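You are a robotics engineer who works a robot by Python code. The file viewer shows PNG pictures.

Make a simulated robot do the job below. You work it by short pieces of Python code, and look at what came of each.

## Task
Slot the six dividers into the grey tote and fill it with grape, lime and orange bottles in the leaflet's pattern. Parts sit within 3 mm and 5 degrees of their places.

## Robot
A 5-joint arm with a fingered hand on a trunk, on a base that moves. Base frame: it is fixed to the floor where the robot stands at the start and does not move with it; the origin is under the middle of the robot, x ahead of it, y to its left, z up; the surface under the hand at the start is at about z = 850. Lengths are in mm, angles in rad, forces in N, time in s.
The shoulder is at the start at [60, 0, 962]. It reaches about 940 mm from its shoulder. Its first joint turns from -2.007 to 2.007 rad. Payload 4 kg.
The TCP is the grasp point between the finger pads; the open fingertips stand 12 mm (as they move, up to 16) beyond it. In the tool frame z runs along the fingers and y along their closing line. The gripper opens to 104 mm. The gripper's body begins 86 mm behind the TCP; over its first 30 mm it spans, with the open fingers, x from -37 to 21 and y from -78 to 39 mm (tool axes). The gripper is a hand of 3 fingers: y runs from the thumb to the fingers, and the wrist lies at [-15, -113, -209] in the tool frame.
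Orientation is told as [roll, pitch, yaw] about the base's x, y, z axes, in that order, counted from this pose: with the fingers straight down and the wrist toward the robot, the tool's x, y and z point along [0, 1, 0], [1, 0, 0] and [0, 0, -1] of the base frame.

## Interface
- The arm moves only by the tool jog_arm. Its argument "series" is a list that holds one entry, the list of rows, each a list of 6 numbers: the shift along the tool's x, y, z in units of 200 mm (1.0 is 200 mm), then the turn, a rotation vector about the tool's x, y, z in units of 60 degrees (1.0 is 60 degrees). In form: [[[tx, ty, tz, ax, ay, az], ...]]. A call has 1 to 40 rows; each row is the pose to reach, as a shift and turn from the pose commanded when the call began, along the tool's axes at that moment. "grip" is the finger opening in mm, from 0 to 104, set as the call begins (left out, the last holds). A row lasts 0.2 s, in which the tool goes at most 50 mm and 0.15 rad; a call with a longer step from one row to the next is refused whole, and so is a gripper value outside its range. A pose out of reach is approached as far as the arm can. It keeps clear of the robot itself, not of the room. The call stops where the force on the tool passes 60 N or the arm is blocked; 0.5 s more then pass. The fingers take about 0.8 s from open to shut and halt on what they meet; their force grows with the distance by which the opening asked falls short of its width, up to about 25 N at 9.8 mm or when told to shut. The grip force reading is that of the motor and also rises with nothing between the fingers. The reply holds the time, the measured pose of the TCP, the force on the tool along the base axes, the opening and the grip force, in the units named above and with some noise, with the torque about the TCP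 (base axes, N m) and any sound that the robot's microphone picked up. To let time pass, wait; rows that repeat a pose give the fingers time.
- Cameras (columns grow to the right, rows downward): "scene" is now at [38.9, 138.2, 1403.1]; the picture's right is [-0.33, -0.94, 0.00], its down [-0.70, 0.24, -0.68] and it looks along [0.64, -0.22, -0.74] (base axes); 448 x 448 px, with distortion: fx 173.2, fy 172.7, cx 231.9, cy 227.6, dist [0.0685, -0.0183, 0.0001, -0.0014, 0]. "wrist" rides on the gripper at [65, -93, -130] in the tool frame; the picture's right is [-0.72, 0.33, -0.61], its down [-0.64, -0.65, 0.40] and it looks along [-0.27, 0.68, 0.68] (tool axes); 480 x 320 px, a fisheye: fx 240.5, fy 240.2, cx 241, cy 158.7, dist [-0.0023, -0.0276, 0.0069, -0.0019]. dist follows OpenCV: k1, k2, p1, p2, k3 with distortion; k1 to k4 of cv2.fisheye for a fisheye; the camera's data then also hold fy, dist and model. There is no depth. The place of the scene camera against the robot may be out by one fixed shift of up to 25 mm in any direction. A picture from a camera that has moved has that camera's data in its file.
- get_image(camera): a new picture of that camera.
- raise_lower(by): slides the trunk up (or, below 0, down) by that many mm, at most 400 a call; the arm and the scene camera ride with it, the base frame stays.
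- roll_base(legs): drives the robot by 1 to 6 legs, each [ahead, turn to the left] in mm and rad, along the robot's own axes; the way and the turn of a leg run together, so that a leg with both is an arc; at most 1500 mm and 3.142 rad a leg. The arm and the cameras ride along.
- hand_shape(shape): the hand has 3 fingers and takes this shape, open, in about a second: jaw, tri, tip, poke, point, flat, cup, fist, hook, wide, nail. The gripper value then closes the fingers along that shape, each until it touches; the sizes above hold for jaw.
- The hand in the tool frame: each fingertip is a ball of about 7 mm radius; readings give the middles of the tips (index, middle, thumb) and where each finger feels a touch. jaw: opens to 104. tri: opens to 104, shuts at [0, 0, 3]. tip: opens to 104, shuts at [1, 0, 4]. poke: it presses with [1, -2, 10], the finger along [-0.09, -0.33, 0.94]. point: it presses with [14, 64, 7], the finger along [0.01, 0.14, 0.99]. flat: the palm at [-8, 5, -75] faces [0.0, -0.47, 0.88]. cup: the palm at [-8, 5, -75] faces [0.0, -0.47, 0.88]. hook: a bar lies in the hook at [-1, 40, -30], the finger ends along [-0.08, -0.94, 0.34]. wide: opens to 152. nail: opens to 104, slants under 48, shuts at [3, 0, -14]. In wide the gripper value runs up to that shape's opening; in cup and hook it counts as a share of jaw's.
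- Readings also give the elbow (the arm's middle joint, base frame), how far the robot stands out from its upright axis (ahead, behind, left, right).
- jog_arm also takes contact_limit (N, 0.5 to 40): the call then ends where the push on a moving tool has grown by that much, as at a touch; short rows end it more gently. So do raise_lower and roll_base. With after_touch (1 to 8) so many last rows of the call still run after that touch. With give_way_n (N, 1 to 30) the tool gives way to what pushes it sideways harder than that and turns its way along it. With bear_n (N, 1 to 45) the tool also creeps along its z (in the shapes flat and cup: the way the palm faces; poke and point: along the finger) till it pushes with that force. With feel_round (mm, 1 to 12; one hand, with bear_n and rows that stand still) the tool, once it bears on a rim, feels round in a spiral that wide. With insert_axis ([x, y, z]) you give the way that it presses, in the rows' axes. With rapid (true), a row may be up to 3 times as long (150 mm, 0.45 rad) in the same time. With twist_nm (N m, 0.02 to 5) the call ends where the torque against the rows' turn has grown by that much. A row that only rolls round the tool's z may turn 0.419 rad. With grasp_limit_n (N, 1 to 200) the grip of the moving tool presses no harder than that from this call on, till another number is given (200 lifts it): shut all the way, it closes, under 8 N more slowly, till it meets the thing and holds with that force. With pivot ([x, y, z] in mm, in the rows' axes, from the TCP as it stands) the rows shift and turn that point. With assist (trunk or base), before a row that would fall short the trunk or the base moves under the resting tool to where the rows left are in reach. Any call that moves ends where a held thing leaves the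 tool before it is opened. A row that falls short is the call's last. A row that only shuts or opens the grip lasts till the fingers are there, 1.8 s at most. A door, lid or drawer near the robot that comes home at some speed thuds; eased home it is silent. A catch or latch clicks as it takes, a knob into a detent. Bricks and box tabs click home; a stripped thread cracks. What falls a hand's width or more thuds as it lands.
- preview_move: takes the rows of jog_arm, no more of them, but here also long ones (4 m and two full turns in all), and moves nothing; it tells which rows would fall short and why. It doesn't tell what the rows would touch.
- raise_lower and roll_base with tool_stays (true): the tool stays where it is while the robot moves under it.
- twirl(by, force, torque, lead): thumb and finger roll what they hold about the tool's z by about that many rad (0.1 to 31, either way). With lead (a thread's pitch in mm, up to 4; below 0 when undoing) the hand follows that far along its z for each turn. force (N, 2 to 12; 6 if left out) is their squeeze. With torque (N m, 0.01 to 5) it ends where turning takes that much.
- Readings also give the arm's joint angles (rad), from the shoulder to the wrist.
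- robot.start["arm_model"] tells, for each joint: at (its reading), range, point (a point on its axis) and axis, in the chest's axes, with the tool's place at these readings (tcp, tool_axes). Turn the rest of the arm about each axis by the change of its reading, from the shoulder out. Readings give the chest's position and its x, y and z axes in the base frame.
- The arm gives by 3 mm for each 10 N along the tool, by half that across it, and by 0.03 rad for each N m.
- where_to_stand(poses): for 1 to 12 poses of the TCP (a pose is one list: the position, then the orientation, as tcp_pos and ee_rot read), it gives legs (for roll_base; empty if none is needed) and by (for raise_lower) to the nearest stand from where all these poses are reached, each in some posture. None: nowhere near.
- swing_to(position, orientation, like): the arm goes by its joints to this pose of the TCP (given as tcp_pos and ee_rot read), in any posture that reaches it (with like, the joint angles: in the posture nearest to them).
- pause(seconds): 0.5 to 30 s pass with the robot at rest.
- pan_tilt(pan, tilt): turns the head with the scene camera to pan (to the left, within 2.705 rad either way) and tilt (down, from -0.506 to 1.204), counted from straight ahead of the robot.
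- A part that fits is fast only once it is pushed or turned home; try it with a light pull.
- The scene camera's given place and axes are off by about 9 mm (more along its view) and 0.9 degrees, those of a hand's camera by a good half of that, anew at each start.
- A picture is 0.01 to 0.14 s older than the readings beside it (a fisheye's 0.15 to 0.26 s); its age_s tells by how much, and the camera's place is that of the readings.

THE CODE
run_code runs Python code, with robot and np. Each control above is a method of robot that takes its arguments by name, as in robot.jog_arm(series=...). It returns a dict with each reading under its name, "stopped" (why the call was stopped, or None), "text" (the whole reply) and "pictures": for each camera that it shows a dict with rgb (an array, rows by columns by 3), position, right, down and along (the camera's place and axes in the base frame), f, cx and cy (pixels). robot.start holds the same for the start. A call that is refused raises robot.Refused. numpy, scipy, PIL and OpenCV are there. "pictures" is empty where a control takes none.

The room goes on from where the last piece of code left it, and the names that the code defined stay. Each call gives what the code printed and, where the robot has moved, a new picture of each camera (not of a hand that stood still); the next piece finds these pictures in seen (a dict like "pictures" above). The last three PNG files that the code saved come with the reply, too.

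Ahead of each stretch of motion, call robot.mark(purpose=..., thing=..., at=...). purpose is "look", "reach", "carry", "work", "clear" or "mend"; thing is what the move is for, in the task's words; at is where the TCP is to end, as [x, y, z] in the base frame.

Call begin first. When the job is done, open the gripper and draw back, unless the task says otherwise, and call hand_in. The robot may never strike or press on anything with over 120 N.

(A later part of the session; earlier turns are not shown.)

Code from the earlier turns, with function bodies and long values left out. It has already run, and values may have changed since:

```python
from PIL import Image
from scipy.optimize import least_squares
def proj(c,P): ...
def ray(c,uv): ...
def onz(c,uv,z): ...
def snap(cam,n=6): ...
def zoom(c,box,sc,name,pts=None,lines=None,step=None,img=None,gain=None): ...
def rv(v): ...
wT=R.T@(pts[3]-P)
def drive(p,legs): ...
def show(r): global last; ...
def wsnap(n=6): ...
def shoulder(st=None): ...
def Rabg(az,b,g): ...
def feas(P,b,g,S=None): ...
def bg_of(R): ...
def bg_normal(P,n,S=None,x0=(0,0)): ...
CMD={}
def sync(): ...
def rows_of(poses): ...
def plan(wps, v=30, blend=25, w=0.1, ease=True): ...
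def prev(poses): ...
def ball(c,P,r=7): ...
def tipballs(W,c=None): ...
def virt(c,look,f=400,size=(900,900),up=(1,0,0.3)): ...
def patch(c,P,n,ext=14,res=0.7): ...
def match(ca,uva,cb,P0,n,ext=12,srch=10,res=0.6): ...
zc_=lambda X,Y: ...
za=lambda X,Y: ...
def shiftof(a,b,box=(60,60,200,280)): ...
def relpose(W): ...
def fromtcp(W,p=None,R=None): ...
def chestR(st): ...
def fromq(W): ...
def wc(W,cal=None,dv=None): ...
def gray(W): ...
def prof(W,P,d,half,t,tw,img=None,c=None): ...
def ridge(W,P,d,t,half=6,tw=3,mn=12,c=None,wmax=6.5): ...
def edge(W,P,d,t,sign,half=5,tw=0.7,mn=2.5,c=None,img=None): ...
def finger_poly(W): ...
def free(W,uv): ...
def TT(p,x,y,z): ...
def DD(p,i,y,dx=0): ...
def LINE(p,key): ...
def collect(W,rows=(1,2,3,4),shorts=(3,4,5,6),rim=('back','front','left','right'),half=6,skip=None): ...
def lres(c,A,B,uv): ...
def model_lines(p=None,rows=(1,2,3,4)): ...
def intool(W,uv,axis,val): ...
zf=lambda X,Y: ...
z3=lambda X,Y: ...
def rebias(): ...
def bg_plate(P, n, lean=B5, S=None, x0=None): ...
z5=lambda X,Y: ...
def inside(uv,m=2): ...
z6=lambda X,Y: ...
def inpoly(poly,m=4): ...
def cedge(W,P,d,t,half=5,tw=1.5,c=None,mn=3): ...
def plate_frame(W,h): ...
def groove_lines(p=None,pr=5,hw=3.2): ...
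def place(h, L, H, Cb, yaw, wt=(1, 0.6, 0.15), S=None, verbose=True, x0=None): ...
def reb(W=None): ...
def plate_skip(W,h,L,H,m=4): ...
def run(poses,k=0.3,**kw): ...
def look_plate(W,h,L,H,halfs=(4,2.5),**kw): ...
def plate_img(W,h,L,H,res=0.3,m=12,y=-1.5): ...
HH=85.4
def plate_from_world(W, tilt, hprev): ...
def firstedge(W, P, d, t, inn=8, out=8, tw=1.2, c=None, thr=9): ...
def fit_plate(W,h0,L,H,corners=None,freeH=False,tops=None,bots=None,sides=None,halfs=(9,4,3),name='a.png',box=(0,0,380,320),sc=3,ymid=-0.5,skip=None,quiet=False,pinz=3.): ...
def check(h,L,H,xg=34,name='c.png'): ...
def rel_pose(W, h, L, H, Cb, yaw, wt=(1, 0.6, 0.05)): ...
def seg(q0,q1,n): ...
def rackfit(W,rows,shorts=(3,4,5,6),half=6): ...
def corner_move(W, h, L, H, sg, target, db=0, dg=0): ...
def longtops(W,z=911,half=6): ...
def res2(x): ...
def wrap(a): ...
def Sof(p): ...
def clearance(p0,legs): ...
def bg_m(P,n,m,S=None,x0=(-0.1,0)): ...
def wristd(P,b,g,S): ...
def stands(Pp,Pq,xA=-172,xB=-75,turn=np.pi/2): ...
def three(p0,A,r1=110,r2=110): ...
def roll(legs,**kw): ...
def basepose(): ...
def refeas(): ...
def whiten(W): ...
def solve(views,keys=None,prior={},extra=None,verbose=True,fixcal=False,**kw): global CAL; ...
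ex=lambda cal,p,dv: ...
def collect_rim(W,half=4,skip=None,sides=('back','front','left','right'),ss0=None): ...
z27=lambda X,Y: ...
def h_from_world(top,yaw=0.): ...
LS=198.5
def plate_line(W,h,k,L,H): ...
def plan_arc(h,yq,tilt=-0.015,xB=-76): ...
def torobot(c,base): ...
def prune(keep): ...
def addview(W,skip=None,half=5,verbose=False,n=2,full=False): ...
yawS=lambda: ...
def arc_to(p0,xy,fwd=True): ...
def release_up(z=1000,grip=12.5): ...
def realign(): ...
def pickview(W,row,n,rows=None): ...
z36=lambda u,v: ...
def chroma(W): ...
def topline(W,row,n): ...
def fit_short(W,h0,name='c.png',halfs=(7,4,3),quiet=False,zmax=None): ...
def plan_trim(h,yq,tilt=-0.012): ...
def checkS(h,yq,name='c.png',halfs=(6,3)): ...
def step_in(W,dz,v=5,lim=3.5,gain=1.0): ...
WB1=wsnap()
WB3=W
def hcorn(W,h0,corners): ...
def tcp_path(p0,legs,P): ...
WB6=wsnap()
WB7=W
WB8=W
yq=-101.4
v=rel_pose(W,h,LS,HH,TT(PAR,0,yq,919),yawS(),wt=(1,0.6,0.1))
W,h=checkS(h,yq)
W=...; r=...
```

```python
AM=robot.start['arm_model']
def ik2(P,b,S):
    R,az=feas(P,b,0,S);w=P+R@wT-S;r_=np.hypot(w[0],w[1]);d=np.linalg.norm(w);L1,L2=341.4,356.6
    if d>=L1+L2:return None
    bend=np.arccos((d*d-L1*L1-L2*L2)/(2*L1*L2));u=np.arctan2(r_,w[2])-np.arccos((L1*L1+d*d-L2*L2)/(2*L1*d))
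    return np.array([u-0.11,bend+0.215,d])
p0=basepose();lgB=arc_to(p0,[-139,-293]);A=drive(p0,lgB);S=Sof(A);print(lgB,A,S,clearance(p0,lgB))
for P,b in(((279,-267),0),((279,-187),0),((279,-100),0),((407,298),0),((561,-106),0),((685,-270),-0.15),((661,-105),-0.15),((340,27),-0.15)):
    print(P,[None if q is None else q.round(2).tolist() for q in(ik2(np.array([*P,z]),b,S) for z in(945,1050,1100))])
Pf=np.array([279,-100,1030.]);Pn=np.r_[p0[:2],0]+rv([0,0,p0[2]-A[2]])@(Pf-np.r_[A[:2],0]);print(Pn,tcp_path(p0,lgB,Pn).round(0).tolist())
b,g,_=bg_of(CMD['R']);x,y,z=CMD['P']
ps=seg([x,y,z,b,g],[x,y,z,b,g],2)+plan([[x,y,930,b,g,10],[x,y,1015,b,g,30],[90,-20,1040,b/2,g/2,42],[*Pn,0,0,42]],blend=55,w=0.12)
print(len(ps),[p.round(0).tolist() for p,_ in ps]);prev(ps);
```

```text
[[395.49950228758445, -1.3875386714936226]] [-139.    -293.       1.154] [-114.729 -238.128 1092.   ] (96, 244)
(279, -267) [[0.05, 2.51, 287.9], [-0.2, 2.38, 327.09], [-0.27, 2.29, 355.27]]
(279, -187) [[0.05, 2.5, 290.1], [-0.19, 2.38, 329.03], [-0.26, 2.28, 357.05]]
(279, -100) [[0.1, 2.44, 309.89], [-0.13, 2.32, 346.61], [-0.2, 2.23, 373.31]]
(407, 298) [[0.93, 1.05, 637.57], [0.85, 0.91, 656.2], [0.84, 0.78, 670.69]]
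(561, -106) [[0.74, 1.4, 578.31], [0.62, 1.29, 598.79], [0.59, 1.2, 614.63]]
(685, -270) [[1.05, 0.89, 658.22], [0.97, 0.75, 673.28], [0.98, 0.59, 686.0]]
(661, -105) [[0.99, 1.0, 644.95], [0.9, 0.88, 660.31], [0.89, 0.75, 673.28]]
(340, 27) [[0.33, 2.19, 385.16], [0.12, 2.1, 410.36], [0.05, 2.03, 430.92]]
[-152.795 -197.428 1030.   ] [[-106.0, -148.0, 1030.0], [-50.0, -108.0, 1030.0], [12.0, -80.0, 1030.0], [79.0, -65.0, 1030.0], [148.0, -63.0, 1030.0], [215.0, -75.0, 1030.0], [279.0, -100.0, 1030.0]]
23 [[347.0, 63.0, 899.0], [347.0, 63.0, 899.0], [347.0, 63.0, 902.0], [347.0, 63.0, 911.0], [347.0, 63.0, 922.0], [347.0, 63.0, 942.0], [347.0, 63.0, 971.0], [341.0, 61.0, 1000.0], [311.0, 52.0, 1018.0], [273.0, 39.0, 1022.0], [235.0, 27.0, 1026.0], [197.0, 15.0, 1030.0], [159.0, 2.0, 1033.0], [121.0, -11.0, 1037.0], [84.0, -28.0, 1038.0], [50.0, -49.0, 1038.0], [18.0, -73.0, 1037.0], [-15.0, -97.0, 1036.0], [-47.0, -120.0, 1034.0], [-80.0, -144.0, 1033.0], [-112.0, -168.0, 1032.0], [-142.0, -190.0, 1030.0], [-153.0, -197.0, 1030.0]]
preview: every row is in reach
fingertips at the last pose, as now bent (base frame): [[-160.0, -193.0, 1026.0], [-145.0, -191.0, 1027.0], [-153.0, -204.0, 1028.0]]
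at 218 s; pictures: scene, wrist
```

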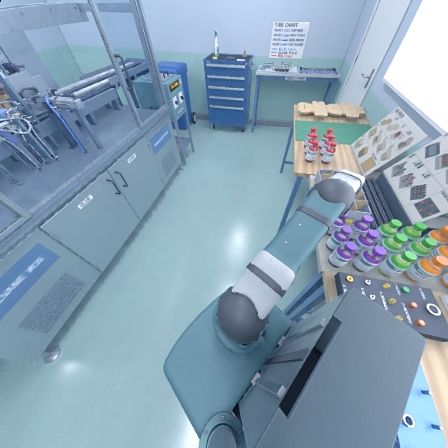

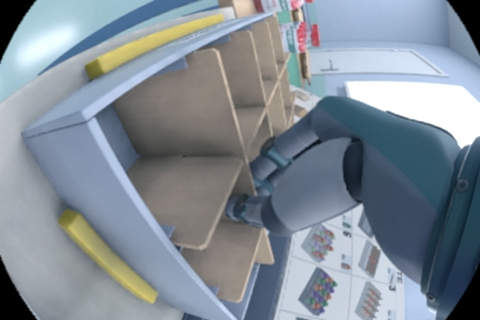

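```python
robot.mark(purpose="clear", thing="fourth short divider", at=[float(a) for a in Pn])
r=run(ps,grip=12.5,k=0.5)
SB2=snap('scene')
if not r['stopped']:
    robot.mark(purpose="reach", thing="grape bottle", at=[279.0,-100.0,1030.0])
    r=roll(lgB);print(shoulder())
    W=wsnap();WB10=W;SB3=snap('scene')
    zoom(W,(0,0,480,320),2.5,'z.png');zoom(SB3,(170,90,448,330),4,'y.png')
```

```text
t 224.0 stop None tcp [-153.3, -196.2, 1030.6] rot [0.001, -0.002, 1.687] F [0.3, 0.3, -0.5] T [0.0, -0.01, 0.0] open 14.1 gf 0.1
   q [0.852, -0.096, 0.0, 2.346, 0.0, 0.244, 0.003] base [-38.2, -643.0, 2.538] chest [-39.2, -643.6, 1092.0]
   > joints allow a turn about the tool's z of: [0.0, 0.0]
   err [-0.5  1.2  0.6] [ 0.002  0.001 -0.002]
t 228.1 stop None tcp [273.2, -91.7, 1029.7] rot [0.004, 0.0, 0.317] F [-0.1, 0.1, 0.4] T [-0.02, 0.01, -0.02] open 14.1 gf 0.2
   q [0.85, -0.093, 0.0, 2.344, 0.0, 0.244, 0.005] base [-141.1, -293.2, 1.174] chest [-141.5, -293.3, 1091.9]
   > cut short: leg 1
   base [-141.5   -293.3      1.171] cmd-meas [-0.003 -0.002 -0.   ]
[-118.136 -238.034 1091.906]
at 228 s; pictures: scene, wrist, z.png, y.png
```

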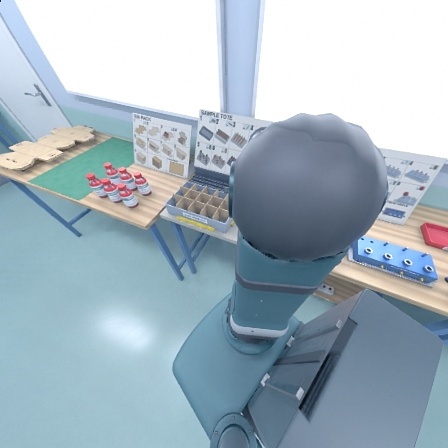

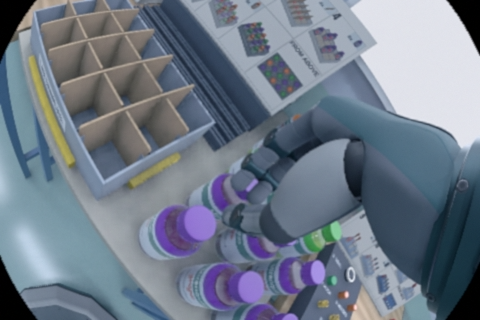

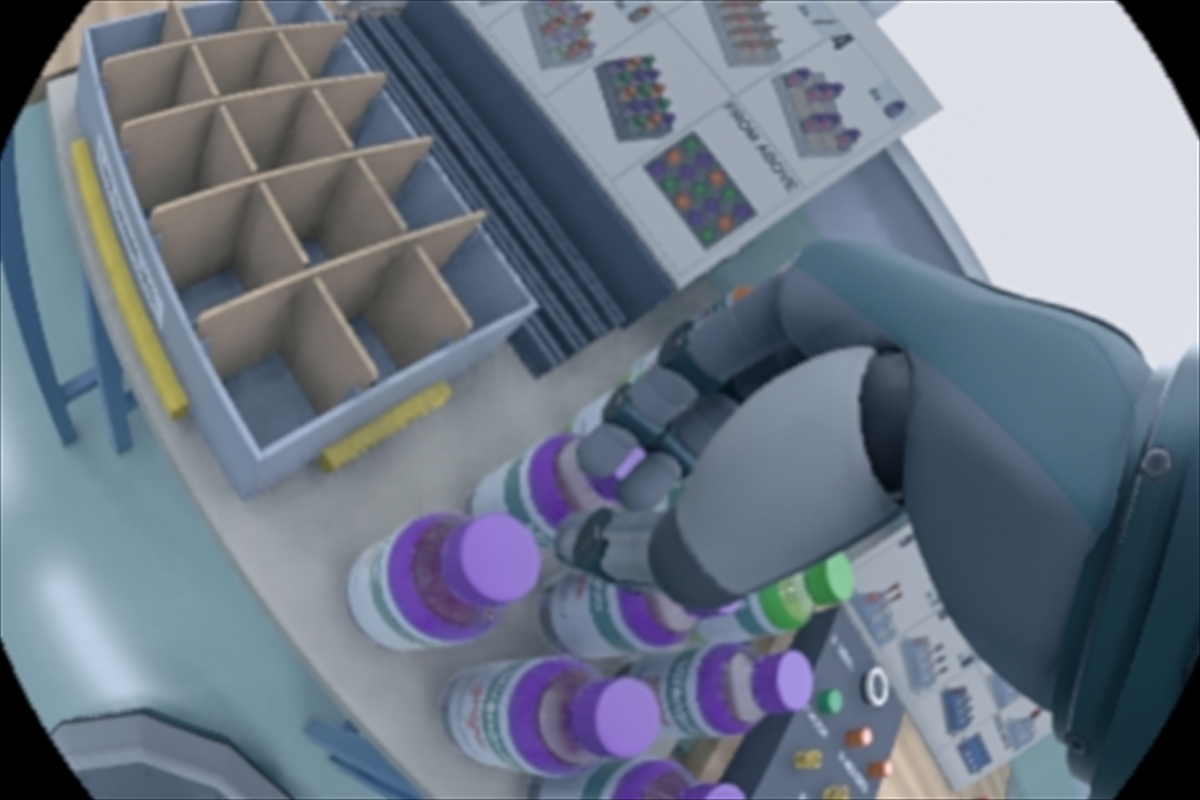

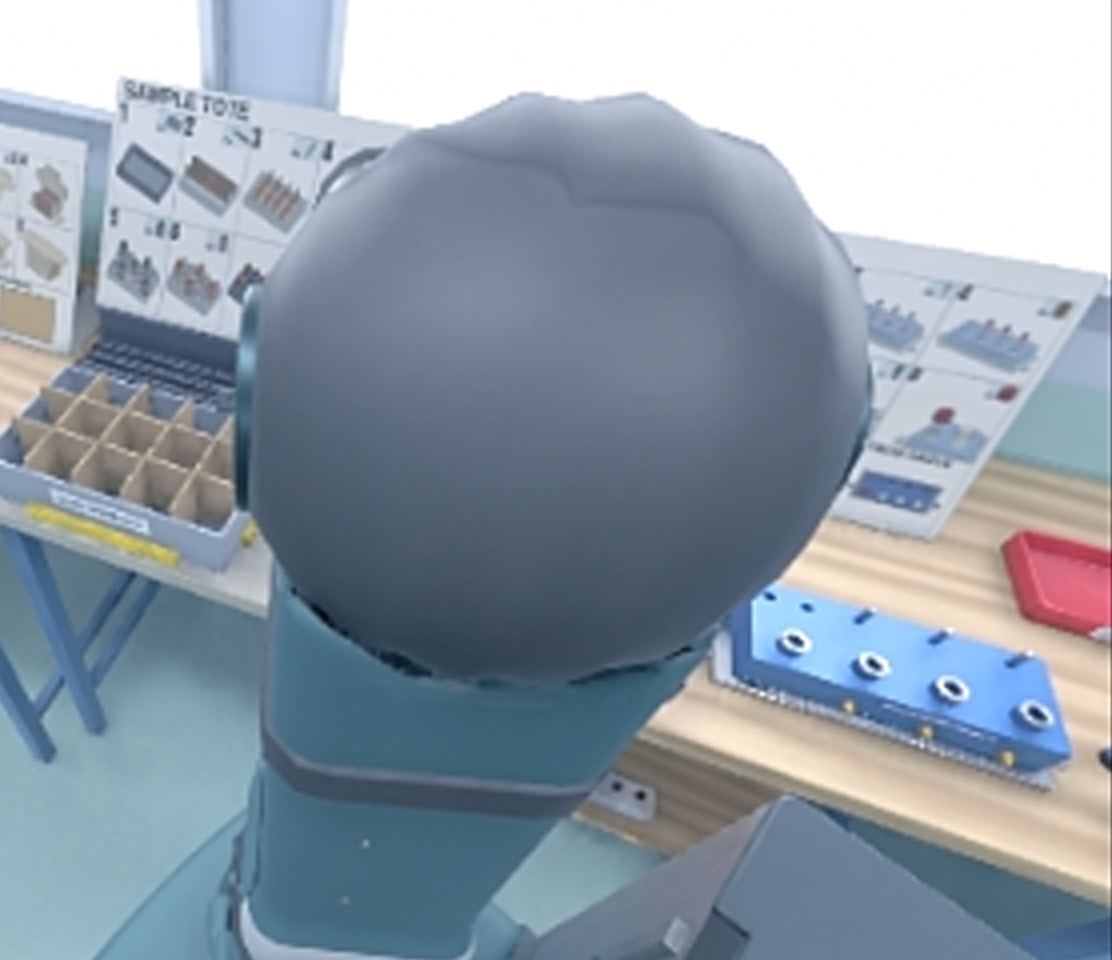

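```python
from scipy.ndimage import map_coordinates
def samp(im,uv):
    uv=np.asarray(uv,float);return np.stack([map_coordinates(im[...,k],[uv[...,1],uv[...,0]],order=1,mode='nearest') for k in range(3)],-1)
def circ(C,r,n=36,ax=(0,0,1),a=None):
    ax=np.array(ax,float);u=np.cross([0,1,0],ax);u/=np.linalg.norm(u);v=np.cross(ax,u);a=np.linspace(0,2*np.pi,n,endpoint=False) if a is None else a
    return np.array(C)+r*(np.cos(a)[:,None]*u+np.sin(a)[:,None]*v)
def capcol(px):
    r,g,b=px[...,0],px[...,1],px[...,2]
    return np.where((b>g*1.35)&(r>g*1.08)&(b>110),1,np.where((g>r*1.25)&(g>b*1.2)&(g>100),2,np.where((r>g*1.25)&(r>b*1.4)&(r>120),3,0)))
def capedge(W,c,C,r,half=4,ref=None):
    im=W['f32'];uv=proj(c,circ(C,r,48));u0=proj(c,np.array([C]))[0]
    if ref is None:
        px=samp(im,proj(c,np.vstack([circ(C,r*k,12) for k in(.15,.35,.55)])));cc=capcol(px)
        if (cc>0).sum()<8:return np.zeros((0,2)),None
        px=px[cc>0];ref=np.median(px[px.sum(1)>=np.median(px.sum(1))],0)
    t=np.roll(uv,-1,0)-np.roll(uv,1,0);n=np.c_[t[:,1],-t[:,0]];n/=np.linalg.norm(n,axis=1)[:,None];n*=np.sign(((uv-u0)*n).sum(1))[:,None]
    out=[];s=np.arange(-half-2,half+3.01,0.25)
    for p,nn in zip(uv,n):
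        if not(3<p[0]<477 and 3<p[1]<317):continue
        d=np.linalg.norm(samp(im,p+s[:,None]*nn)-ref,axis=1)
        ok=np.where(d<13)[0]
        if len(ok)<4:continue
        i0=ok[0];j=np.where(d[i0:]>15)[0]
        if not len(j):continue
        j=i0+j[0];g=np.gradient(d);k=j-2+np.argmax(g[max(j-2,0):j+8])
        if k<8 or k>len(s)-9:continue
        lo,hi=d[k-8:k-5].mean(),d[k+6:k+9].mean()
        if hi-lo<14:continue
        m=np.where(d[k-8:k+9]>(lo+hi)/2)[0][0]+k-8;f=((lo+hi)/2-d[m-1])/max(d[m]-d[m-1],1e-6)
        out.append(p+(s[m-1]+0.25*f)*nn)
    return np.array(out).reshape(-1,2),ref
def capres(c,pts,C,r):
    Q=onz(c,pts,C[2]);d=Q[:,:2]-C[:2];rr=np.linalg.norm(d,axis=1);E=np.c_[C[:2]+d/rr[:,None]*r,np.full(len(Q),C[2])]
    T=np.c_[-d[:,1],d[:,0],0*rr]/rr[:,None];e0=proj(c,E);t=proj(c,E+T*0.5)-e0;t/=np.linalg.norm(t,axis=1)[:,None]
    return (pts-e0)[:,0]*t[:,1]-(pts-e0)[:,1]*t[:,0]
def fitcap(W,C0,r=16.5,freer=False,halfs=(8,4,2.5),c=None):
    c=c or wc(W,dv=np.zeros(6));C=np.array(C0,float)
    for half in halfs:
        pts,ref=capedge(W,c,C,r,half)
        if len(pts)<10:return None
        f=lambda v:np.r_[capres(c,pts,np.r_[v[:2],C[2]],v[2]),(v[2]-r)*(0.01 if freer else 100)]
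        v=least_squares(f,np.r_[C[:2],r],loss='cauchy',f_scale=half/8).x;C[:2]=v[:2];rr=v[2]
    e=f(v)[:-1];return dict(C=C,r=rr,pts=pts,good=int((np.abs(e)<0.6).sum()),rms=float(np.median(np.abs(e))),col=int(capcol(ref)))
W=WB10;c=wc(W,dv=np.zeros(6));res=[]
for uv in((198.5,224),(250,286),(317,272),(332,231)):
    C=onz(c,np.array([uv],float),954.5)[0];m=fitcap(W,C,freer=True);res.append(m)
    print(C.round(1),None if m is None else (m['C'].round(1),round(m['r'],2),m['good'],round(m['rms'],2),m['col']))
zoom(c,(130,160,350,320),5,'z.png',pts=np.vstack([m['pts'] for m in res if m]),step=20);
```

```text
[ 276.6 -100.   954.5] (array([ 279.5, -100. ,  954.5]), np.float64(17.89), 47, 0.15, 1)
[ 276.3 -188.2  954.5] (array([ 276.9, -189.8,  954.5]), np.float64(17.97), 48, 0.13, 1)
[ 371.7 -270.5  954.5] (array([ 373.4, -271.8,  954.5]), np.float64(18.13), 47, 0.08, 1)
[ 458.1 -264.5  954.5] (array([ 469.7, -271.9,  954.5]), np.float64(17.93), 42, 0.12, 2)
at 228 s; pictures: z.png
```

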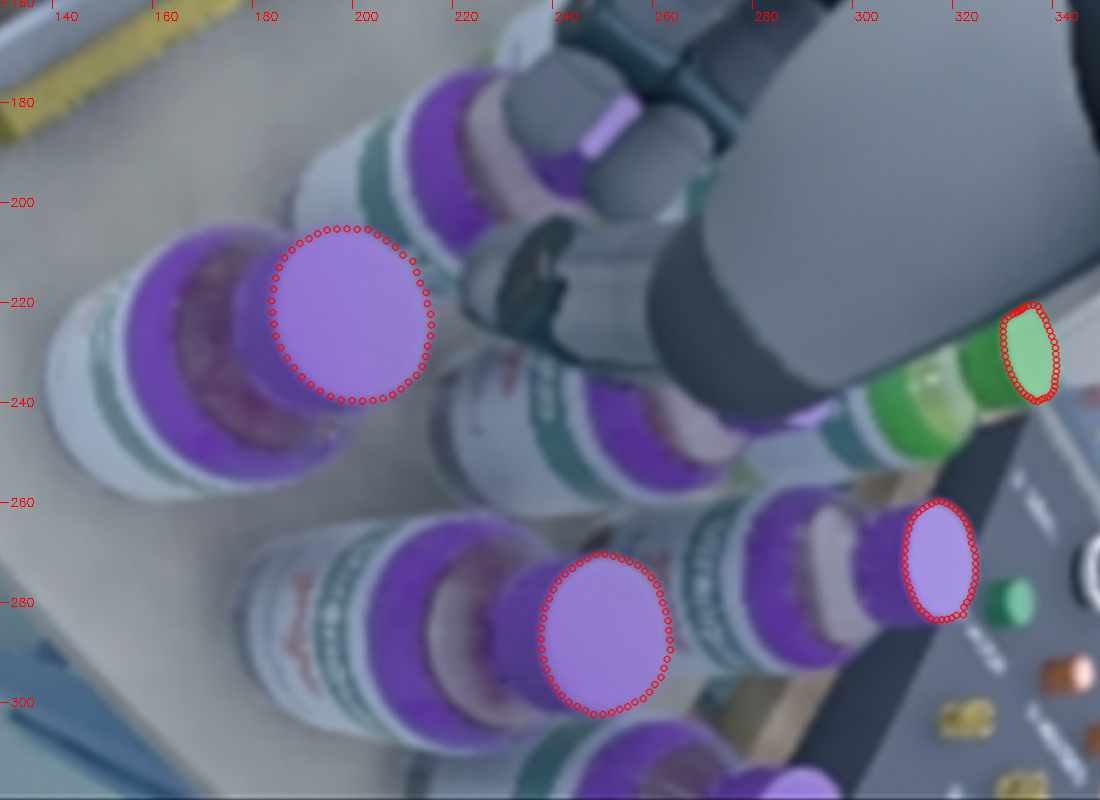

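```python
BOT={'g1':(279.5,-100),'g2':(277,-189.8),'g3':(278,-270),'g4':(373,-108),'g5':(373,-189),'g6':(373.4,-271.8),'l1':(474,-111),'l2':(467,-188),'l3':(469.7,-271.9),'l4':(561,-106),'l5':(561,-187),'o1':(560,-269),'o2':(661,-105),'o3':(656,-186),'o4':(685,-270)}
for nm in BOT:
    o=[]
    for i,V in enumerate((WB1,WB3,WB6,WB8,WB10)):
        c=wc(V,dv=np.zeros(6));u=proj(c,np.array([[*BOT[nm],954.5]]))[0]
        if not(10<u[0]<470 and 8<u[1]<312):continue
        try:m=fitcap(V,[*BOT[nm],954.5],r=18,halfs=(6,3,2.5))
        except Exception as e:m=None
        if m and m['good']>=24 and m['col']=='xglo'.index(nm[0]):o.append((i,m['C'][:2].round(1).tolist(),m['good'],(c['position']-m['C']).round(0).tolist()))
    print(nm,o)
W=WB10;c=wc(W,dv=np.zeros(6))
def ringl(C,r,col=(255,255,0),ax=(0,0,1)):
    P=circ(C,r,24,ax);return [(P[i],P[(i+1)%24],col) for i in range(24)]
L=[]
for xy in((279.5,-100),(276.9,-189.8),(373.4,-271.8)):
    L+=ringl([*xy,954.5],18)+ringl([*xy,939],18,(0,255,255))+ringl([*xy,900],29,(0,255,0))+ringl([*xy,824],29,(255,0,0))
zoom(c,(130,170,340,320),6,'z.png',lines=L,step=20);
zoom(WB7,(160,230,310,320),8,'y.png',step=20);
```

```text
g1 [(4, [279.5, -100.0], 45, [-119.0, 38.0, 205.0])]
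g2 [(4, [276.9, -189.8], 48, [-116.0, 128.0, 205.0])]
g3 []
g4 []
g5 []
g6 [(4, [373.4, -271.8], 48, [-213.0, 210.0, 205.0])]
l1 []
l2 []
l3 [(0, [467.4, -277.1], 29, [-75.0, 407.0, 98.0]), (4, [469.8, -271.9], 40, [-309.0, 210.0, 205.0])]
l4 []
l5 []
o1 []
o2 [(0, [672.9, -113.0], 28, [-280.0, 242.0, 98.0])]
o3 []
o4 []
at 228 s; pictures: z.png, y.png
```

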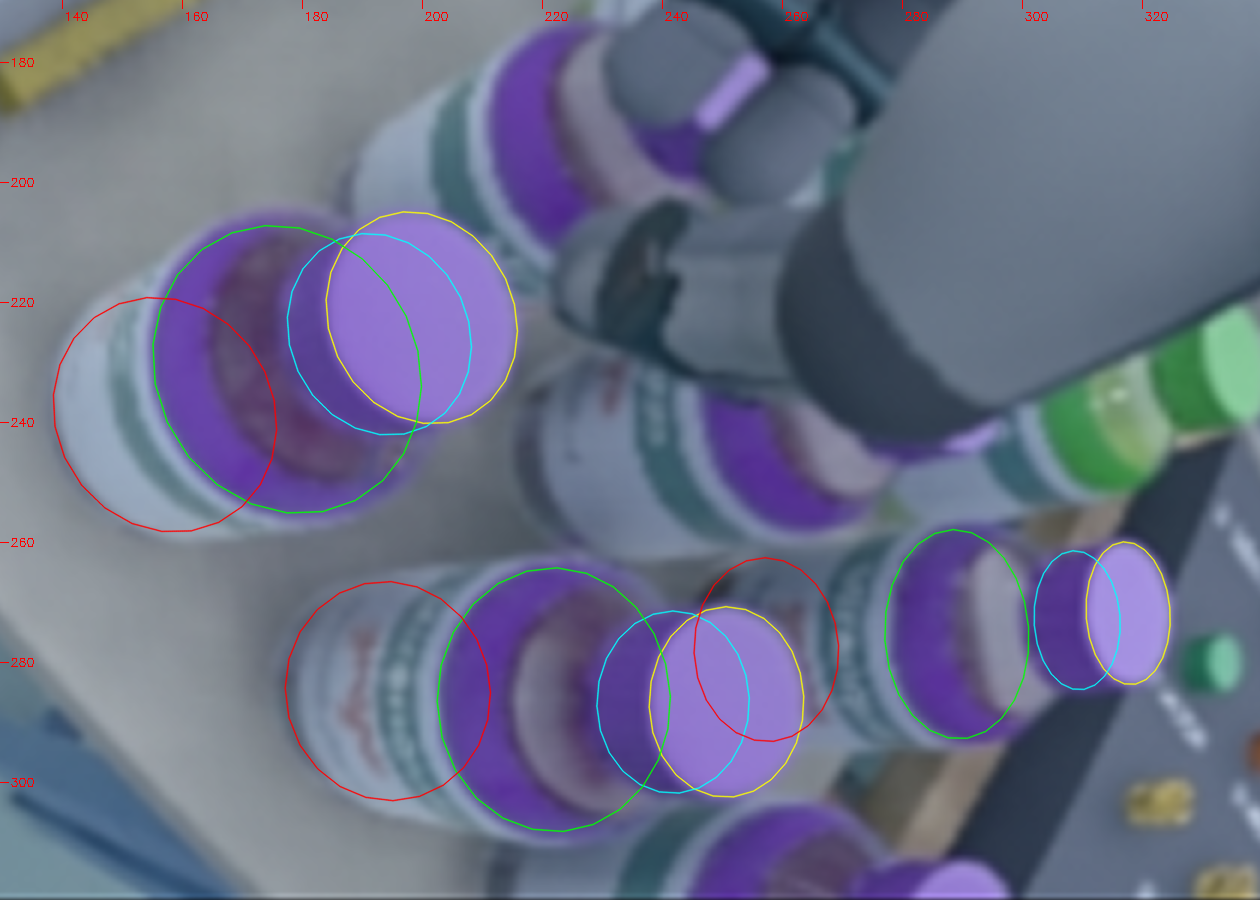

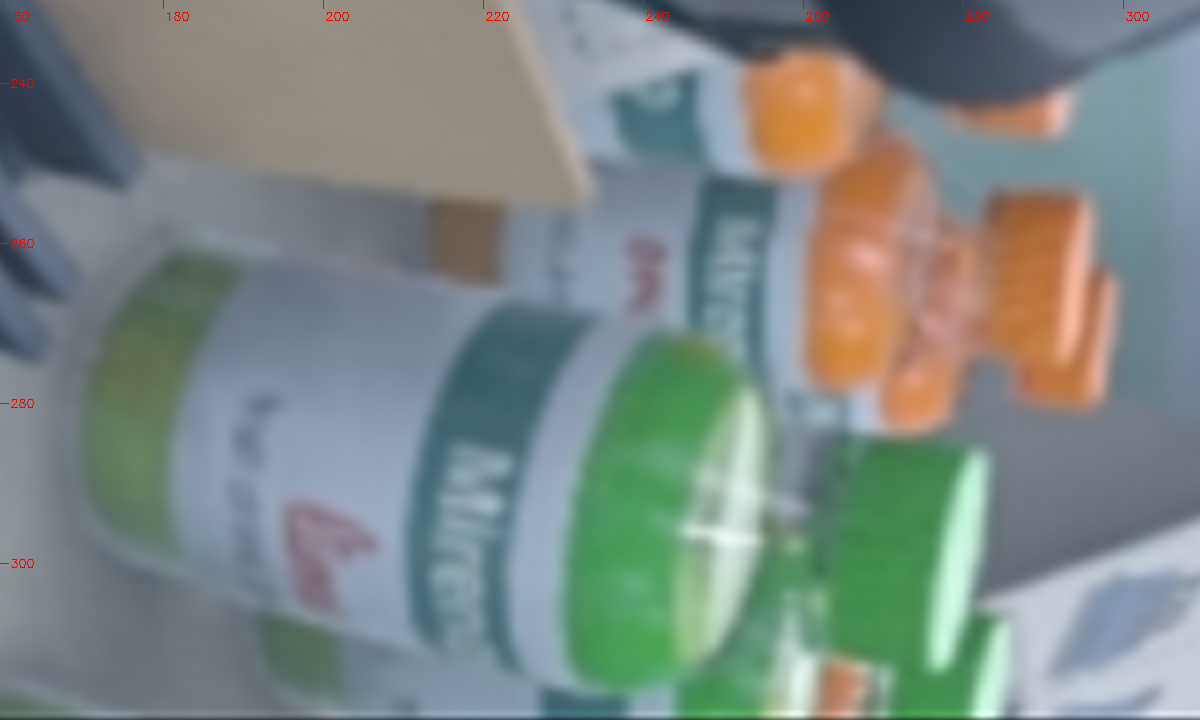

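```python
ZC=956.2;RC=17.8
def capTCP(C,b=0.,z=None):
    P=np.array([C[0],C[1],ZC-6.5]);
    for i in range(2):
        R,az=feas(P,b,0);P=np.array([C[0],C[1],ZC-10])-R@np.array([-2.0,0,3.5])
    if z is not None:P[2]=z
    return P
m0=fitcap(WB10,[279.5,-100,ZC],r=RC);P=capTCP(m0['C']);print(m0['C'],P)
robot.mark(purpose="reach", thing="grape bottle", at=[float(a) for a in P])
r=run(plan([[P[0],P[1],1000,0,0,18],[P[0],P[1],982,0,0,14]],blend=10),grip=52,k=0.5,grasp_limit_n=16)
print(last['fingertips'])
W=wsnap();WB11=W;c=wc(W,dv=np.zeros(6));ms=[]
for nm in('g1','g2','g4','g5','g6','l3'):
    o=[]
    for V in(WB10,WB11):
        m=fitcap(V,[*BOT[nm],ZC],r=RC,freer=True,halfs=(6,3,2.5))
        if m:o.append((m['C'][:2].round(1).tolist(),round(m['r'],2),m['good']))
    print(nm,o)
    if m:ms.append(m)
zoom(c,(100,120,400,320),4,'z.png',pts=np.vstack([m['pts'] for m in ms]),step=20);
```

```text
[278.521 -99.67  956.2  ] [277.922 -97.762 949.7  ]
t 229.6 stop None tcp [278.6, -98.8, 983.3] rot [-0.003, 0.001, 0.307] F [-0.3, 0.3, -0.1] T [-0.01, 0.02, 0.02] open 50.4 gf 0.0
   q [0.866, 0.016, 0.0, 2.391, 0.0, 0.087, -0.002] base [-141.1, -293.2, 1.174] chest [-141.5, -293.3, 1091.9]
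   > joints allow a turn about the tool's z of: [0.0, 0.0]
   err [ 0.7 -1.   1.3] [-0.003  0.     0.003]
[[5.4, 33.6, 3.8], [-11.5, 32.9, 3.9], [0.9, -33.8, 3.1]]
g1 [([278.5, -99.7], np.float64(17.74), 47), ([279.5, -100.9], np.float64(18.08), 21)]
g2 [([275.9, -188.7], np.float64(17.84), 48), ([277.4, -191.3], np.float64(17.96), 42)]
g4 []
g5 []
g6 [([371.6, -270.1], np.float64(17.99), 48), ([374.7, -273.3], np.float64(18.1), 47)]
l3 [([467.1, -270.3], np.float64(17.68), 40), ([471.9, -273.1], np.float64(18.42), 30)]
at 230 s; pictures: scene, wrist, z.png
```

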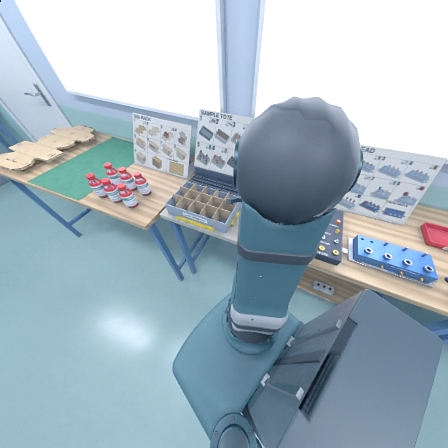

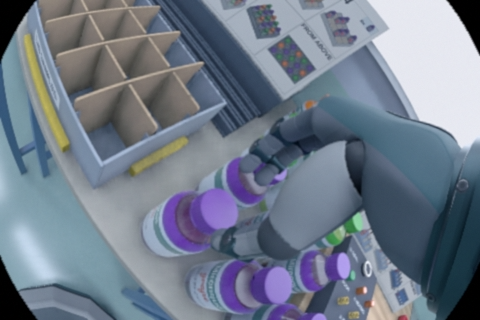

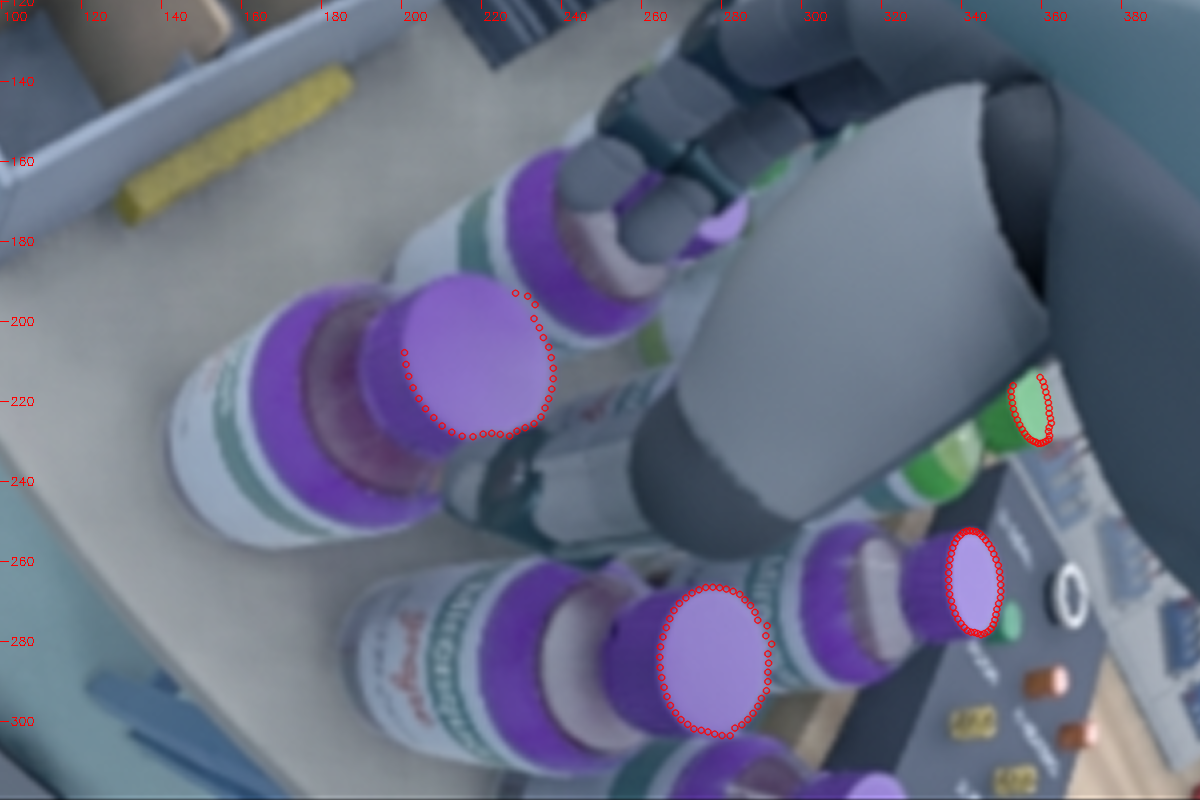

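```python
def capedge(W,c,C,r,half=4,ref=None):
    im=W['f32'];uv=proj(c,circ(C,r,48));u0=proj(c,np.array([C]))[0]
    if ref is None:
        px=samp(im,proj(c,np.vstack([circ(C,r*k,12) for k in(.15,.35,.55)])));cc=capcol(px)
        if (cc>0).sum()<8:return np.zeros((0,2)),None
        px=px[cc>0];ref=np.median(px[px.sum(1)>=np.percentile(px.sum(1),30)],0)
    t=np.roll(uv,-1,0)-np.roll(uv,1,0);n=np.c_[t[:,1],-t[:,0]];n/=np.linalg.norm(n,axis=1)[:,None];n*=np.sign(((uv-u0)*n).sum(1))[:,None]
    out=[];s=np.arange(-half-2,half+3.01,0.25)
    for p,nn in zip(uv,n):
        if not(3<p[0]<477 and 3<p[1]<317):continue
        pr=samp(im,p+s[:,None]*nn);d=np.linalg.norm(pr-ref,axis=1)
        ok=np.where(d<30)[0]
        if len(ok)<5:continue
        i0=ok[np.argmin(d[ok][:16])] if d[0]>=30 else 0
        d=np.linalg.norm(pr-pr[i0:i0+3].mean(0),axis=1);j=np.where(d[i0:]>13)[0]
        if not len(j):continue
        j=i0+j[0];g=np.gradient(d);j0=max(j-2,0);k=j0+np.argmax(g[j0:j+8])
        if k<8 or k>len(s)-9:continue
        lo,hi=d[k-8:k-5].mean(),d[k+6:k+9].mean()
        if hi-lo<14:continue
        m=np.where(d[k-8:k+9]>(lo+hi)/2)[0][0]+k-8;f=np.clip(((lo+hi)/2-d[m-1])/max(d[m]-d[m-1],1e-6),0,1)
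        out.append(p+(s[m-1]+0.25*f)*nn)
    return np.array(out).reshape(-1,2),ref
m=fitcap(W,[279,-100,ZC],r=RC,freer=True,halfs=(6,3,2.5));print(m['C'],m['r'],m['good'],m['rms'])
C=np.array([279.1,-100.5,ZC]);P=capTCP(C);print(P,CMD['P'])
P=P+(CMD['P']-last['tcp_pos'])*[1,1,0.5]
r=run(plan([[P[0],P[1],968,0,0,10],[*P,0,0,8]],blend=4),k=0)
if np.linalg.norm(r['force'])<2.5:
    r=run(seg([*P,0,0],[*P,0,0],1),grip=0,k=0,grasp_limit_n=16);print(last['fingertips'])
W=wsnap();WG1=W
```

```text
[ 279.283 -100.891  956.2  ] 17.922171492329714 38 0.22383332876401302
[278.505 -98.591 949.7  ] [278.261 -98.281 982.65 ]
t 231.2 stop None tcp [278.9, -97.0, 949.5] rot [0.004, 0.0, 0.299] F [0.1, 0.3, 1.0] T [0.02, 0.0, -0.02] open 50.4 gf 0.1
   q [0.866, 0.103, 0.0, 2.419, 0.0, -0.026, 0.007] base [-141.2, -293.2, 1.174] chest [-141.5, -293.3, 1091.9]
   > joints allow a turn about the tool's z of: [0.0, 0.0]
   err [0.7 1.1 0.1] [ 0.004  0.001 -0.004]
t 232.5 stop None tcp [279.0, -96.9, 950.0] rot [0.002, 0.001, 0.302] F [0.2, -0.3, 0.4] T [0.01, 0.0, -0.03] open 29.9 gf 9.7
   q [0.866, 0.101, 0.0, 2.419, 0.0, -0.024, 0.003] base [-141.1, -293.2, 1.174] chest [-141.4, -293.3, 1091.9]
   > mean force: [0.07, -0.19, 0.19]
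   > touch: [[4.7, 13.9, 4.0], [-8.7, 13.4, 4.2], [-0.2, -20.1, 3.2]]
   > joints allow a turn about the tool's z of: [0.0, 0.0]
   err [0.8 1.2 0.6] [ 0.002  0.002 -0.002]
[[5.7, 21.1, 3.9], [-11.6, 19.7, 4.1], [-0.4, -27.4, 2.9]]
at 232 s; pictures: scene, wrist
```

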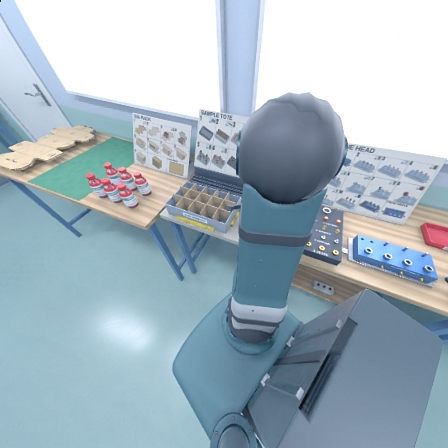

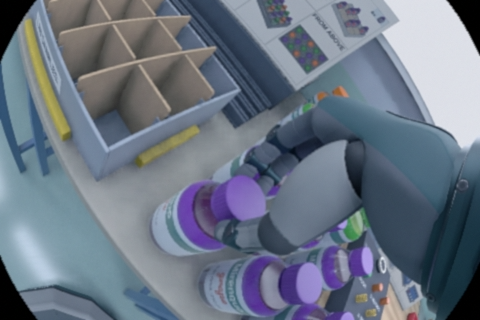

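```python
W=WG1;c=wc(W,dv=np.zeros(6));m=fitcap(W,[279,-100,ZC],r=RC,freer=True,halfs=(6,3,2.5));print(m['C'],m['r'],m['good'],m['rms'],'tool',W['R'].T@(m['C']-W['tcp']))
xy=m['C'][:2];L=ringl([*xy,ZC],RC)+ringl([*xy,ZC-17],RC,(0,255,255))+ringl([*xy,900],30.7,(0,255,0))+ringl([*xy,838],30.7,(255,0,0))
a=zoom(c,(140,160,290,270),7,None,lines=L,step=20);b_=zoom(c,(140,160,290,270),7,None)
Image.fromarray(np.vstack([a,b_])).save('z.png')
```

```text
[ 279.693 -100.134  956.2  ] 18.11956879876955 29 0.12633269422679252 tool [-3.281 -0.306 -6.206]
at 232 s; pictures: z.png
```

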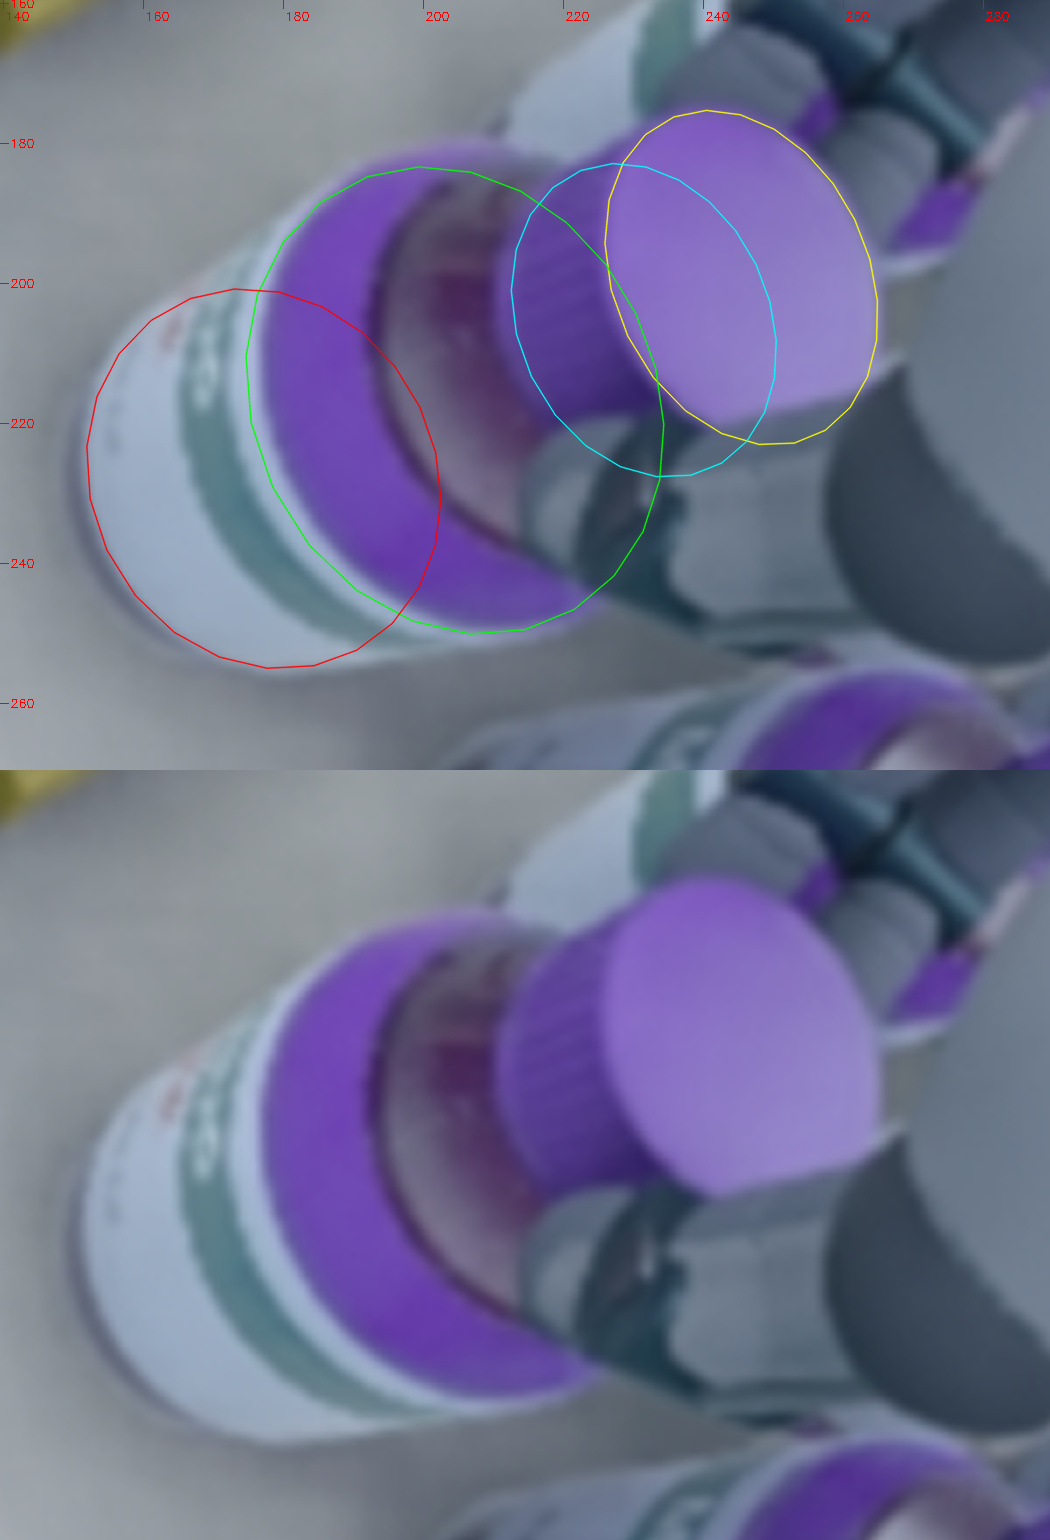

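```python
ZC=959.0;RC=17.65
def ringedge(W,c,C,r,ax,sg,half=3,n=21,span=1.15,mn=3):
    if 'wh' not in W:W['wh']=W['f32'].min(2)
    ax=np.array(ax,float);d=c['position']-C;d-=ax*(d@ax);D=np.linalg.norm(d);u=d/D;v=np.cross(ax,u);sp=min(span,np.arccos(min(r/D,1))-0.12)
    a=np.linspace(-sp,sp,n);P=C+r*(np.cos(a)[:,None]*u+np.sin(a)[:,None]*v);T=-np.sin(a)[:,None]*u+np.cos(a)[:,None]*v
    uv=proj(c,P);t=proj(c,P+T)-uv;t/=np.linalg.norm(t,axis=1)[:,None];nn=np.c_[t[:,1],-t[:,0]];nn*=np.sign(((uv-proj(c,C[None]))*nn).sum(1))[:,None]
    s=np.arange(-half-1,half+1.01,0.25);out=[]
    for p,n_,t_ in zip(uv,nn,t):
        if not(3<p[0]<477 and 3<p[1]<317):continue
        pr=np.mean([map_coordinates(W['wh'],(p+k*t_+s[:,None]*n_)[:,::-1].T,order=3,prefilter=False,mode='nearest') for k in(-1,0,1)],0)
        g=sg*np.gradient(pr,0.25);k=4+np.argmax(g[4:-4])
        if g[k]<mn or k<=4 or k>=len(s)-5:continue
        w=np.clip(g[k-4:k+5]-0.5*g[k],0,None);out.append(p+n_*(w@s[k-4:k+5]/w.sum()))
    return np.array(out).reshape(-1,2)
def ringres(c,pts,C,r,ax):
    if not len(pts):return np.zeros(0)
    d=ray(c,pts);ax=np.array(ax,float);Q=c['position']+d*(((C-c['position'])@ax)/(d@ax))[:,None]-C;Q/=np.linalg.norm(Q,axis=1)[:,None]
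    E=C+r*Q;e0=proj(c,E);t=proj(c,E+np.cross(ax,Q)*0.5)-e0;t/=np.linalg.norm(t,axis=1)[:,None]
    return (pts-e0)[:,0]*t[:,1]-(pts-e0)[:,1]*t[:,0]
Z=np.array([0,0,1.]);allp=[]
for V,nm in((WG1,'g1'),(WB11,'g1'),(WB10,'g1'),(WB11,'g2'),(WB10,'g2'),(WG1,'g2')):
    c=wc(V,dv=np.zeros(6));C=fitcap(V,[*BOT[nm],ZC],r=RC,halfs=(7,3,2.5))['C'];o=[]
    for dz,sg in((52,1),(59,-1),(74,1),(115,-1)):
        v=np.array([dz,30.5])
        for half in(2.5,2):
            pts=ringedge(V,c,C-Z*v[0],v[1],Z,sg,half)
            if len(pts)<5:break
            v=least_squares(lambda v:ringres(c,pts,C-Z*v[0],v[1],Z),v,loss='cauchy',f_scale=0.3).x
        o.append((v.round(1).tolist(),len(pts),round(float(np.median(np.abs(ringres(c,pts,C-Z*v[0],v[1],Z)))),2) if len(pts) else None))
        if V is WG1:allp+=list(pts)
    print(nm,C.round(1),o)
zoom(wc(WG1,dv=np.zeros(6)),(140,160,330,320),6,'z.png',pts=allp);
```

```text
g1 [277.2 -99.3 959. ] [([50.7, 29.8], 21, 0.06), ([58.0, 30.7], 20, 0.14), ([76.2, 30.0], 20, 0.18), ([114.0, 30.8], 21, 0.1)]
g1 [ 277.3 -100.3  959. ] [([50.8, 29.6], 21, 0.04), ([55.2, 31.8], 21, 0.11), ([74.7, 30.7], 18, 0.08), ([113.4, 31.1], 21, 0.07)]
g1 [276.9 -99.1 959. ] [([51.3, 29.3], 21, 0.05), ([53.7, 32.1], 21, 0.16), ([74.9, 30.5], 18, 0.03), ([112.8, 31.1], 21, 0.13)]
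g2 [ 275.2 -189.   959. ] [([51.7, 29.2], 21, 0.07), ([56.8, 31.4], 21, 0.21), ([74.9, 30.9], 21, 0.12), ([113.0, 31.6], 19, 0.13)]
g2 [ 274.3 -187.   959. ] [([50.9, 29.1], 21, 0.07), ([54.4, 31.9], 21, 0.11), ([74.9, 30.7], 21, 0.12), ([112.6, 31.4], 18, 0.1)]
g2 [ 275.7 -187.7  959. ] [([51.0, 29.8], 21, 0.1), ([58.3, 30.8], 21, 0.11), ([74.9, 31.0], 21, 0.12), ([114.1, 31.5], 20, 0.11)]
at 232 s; pictures: z.png
```

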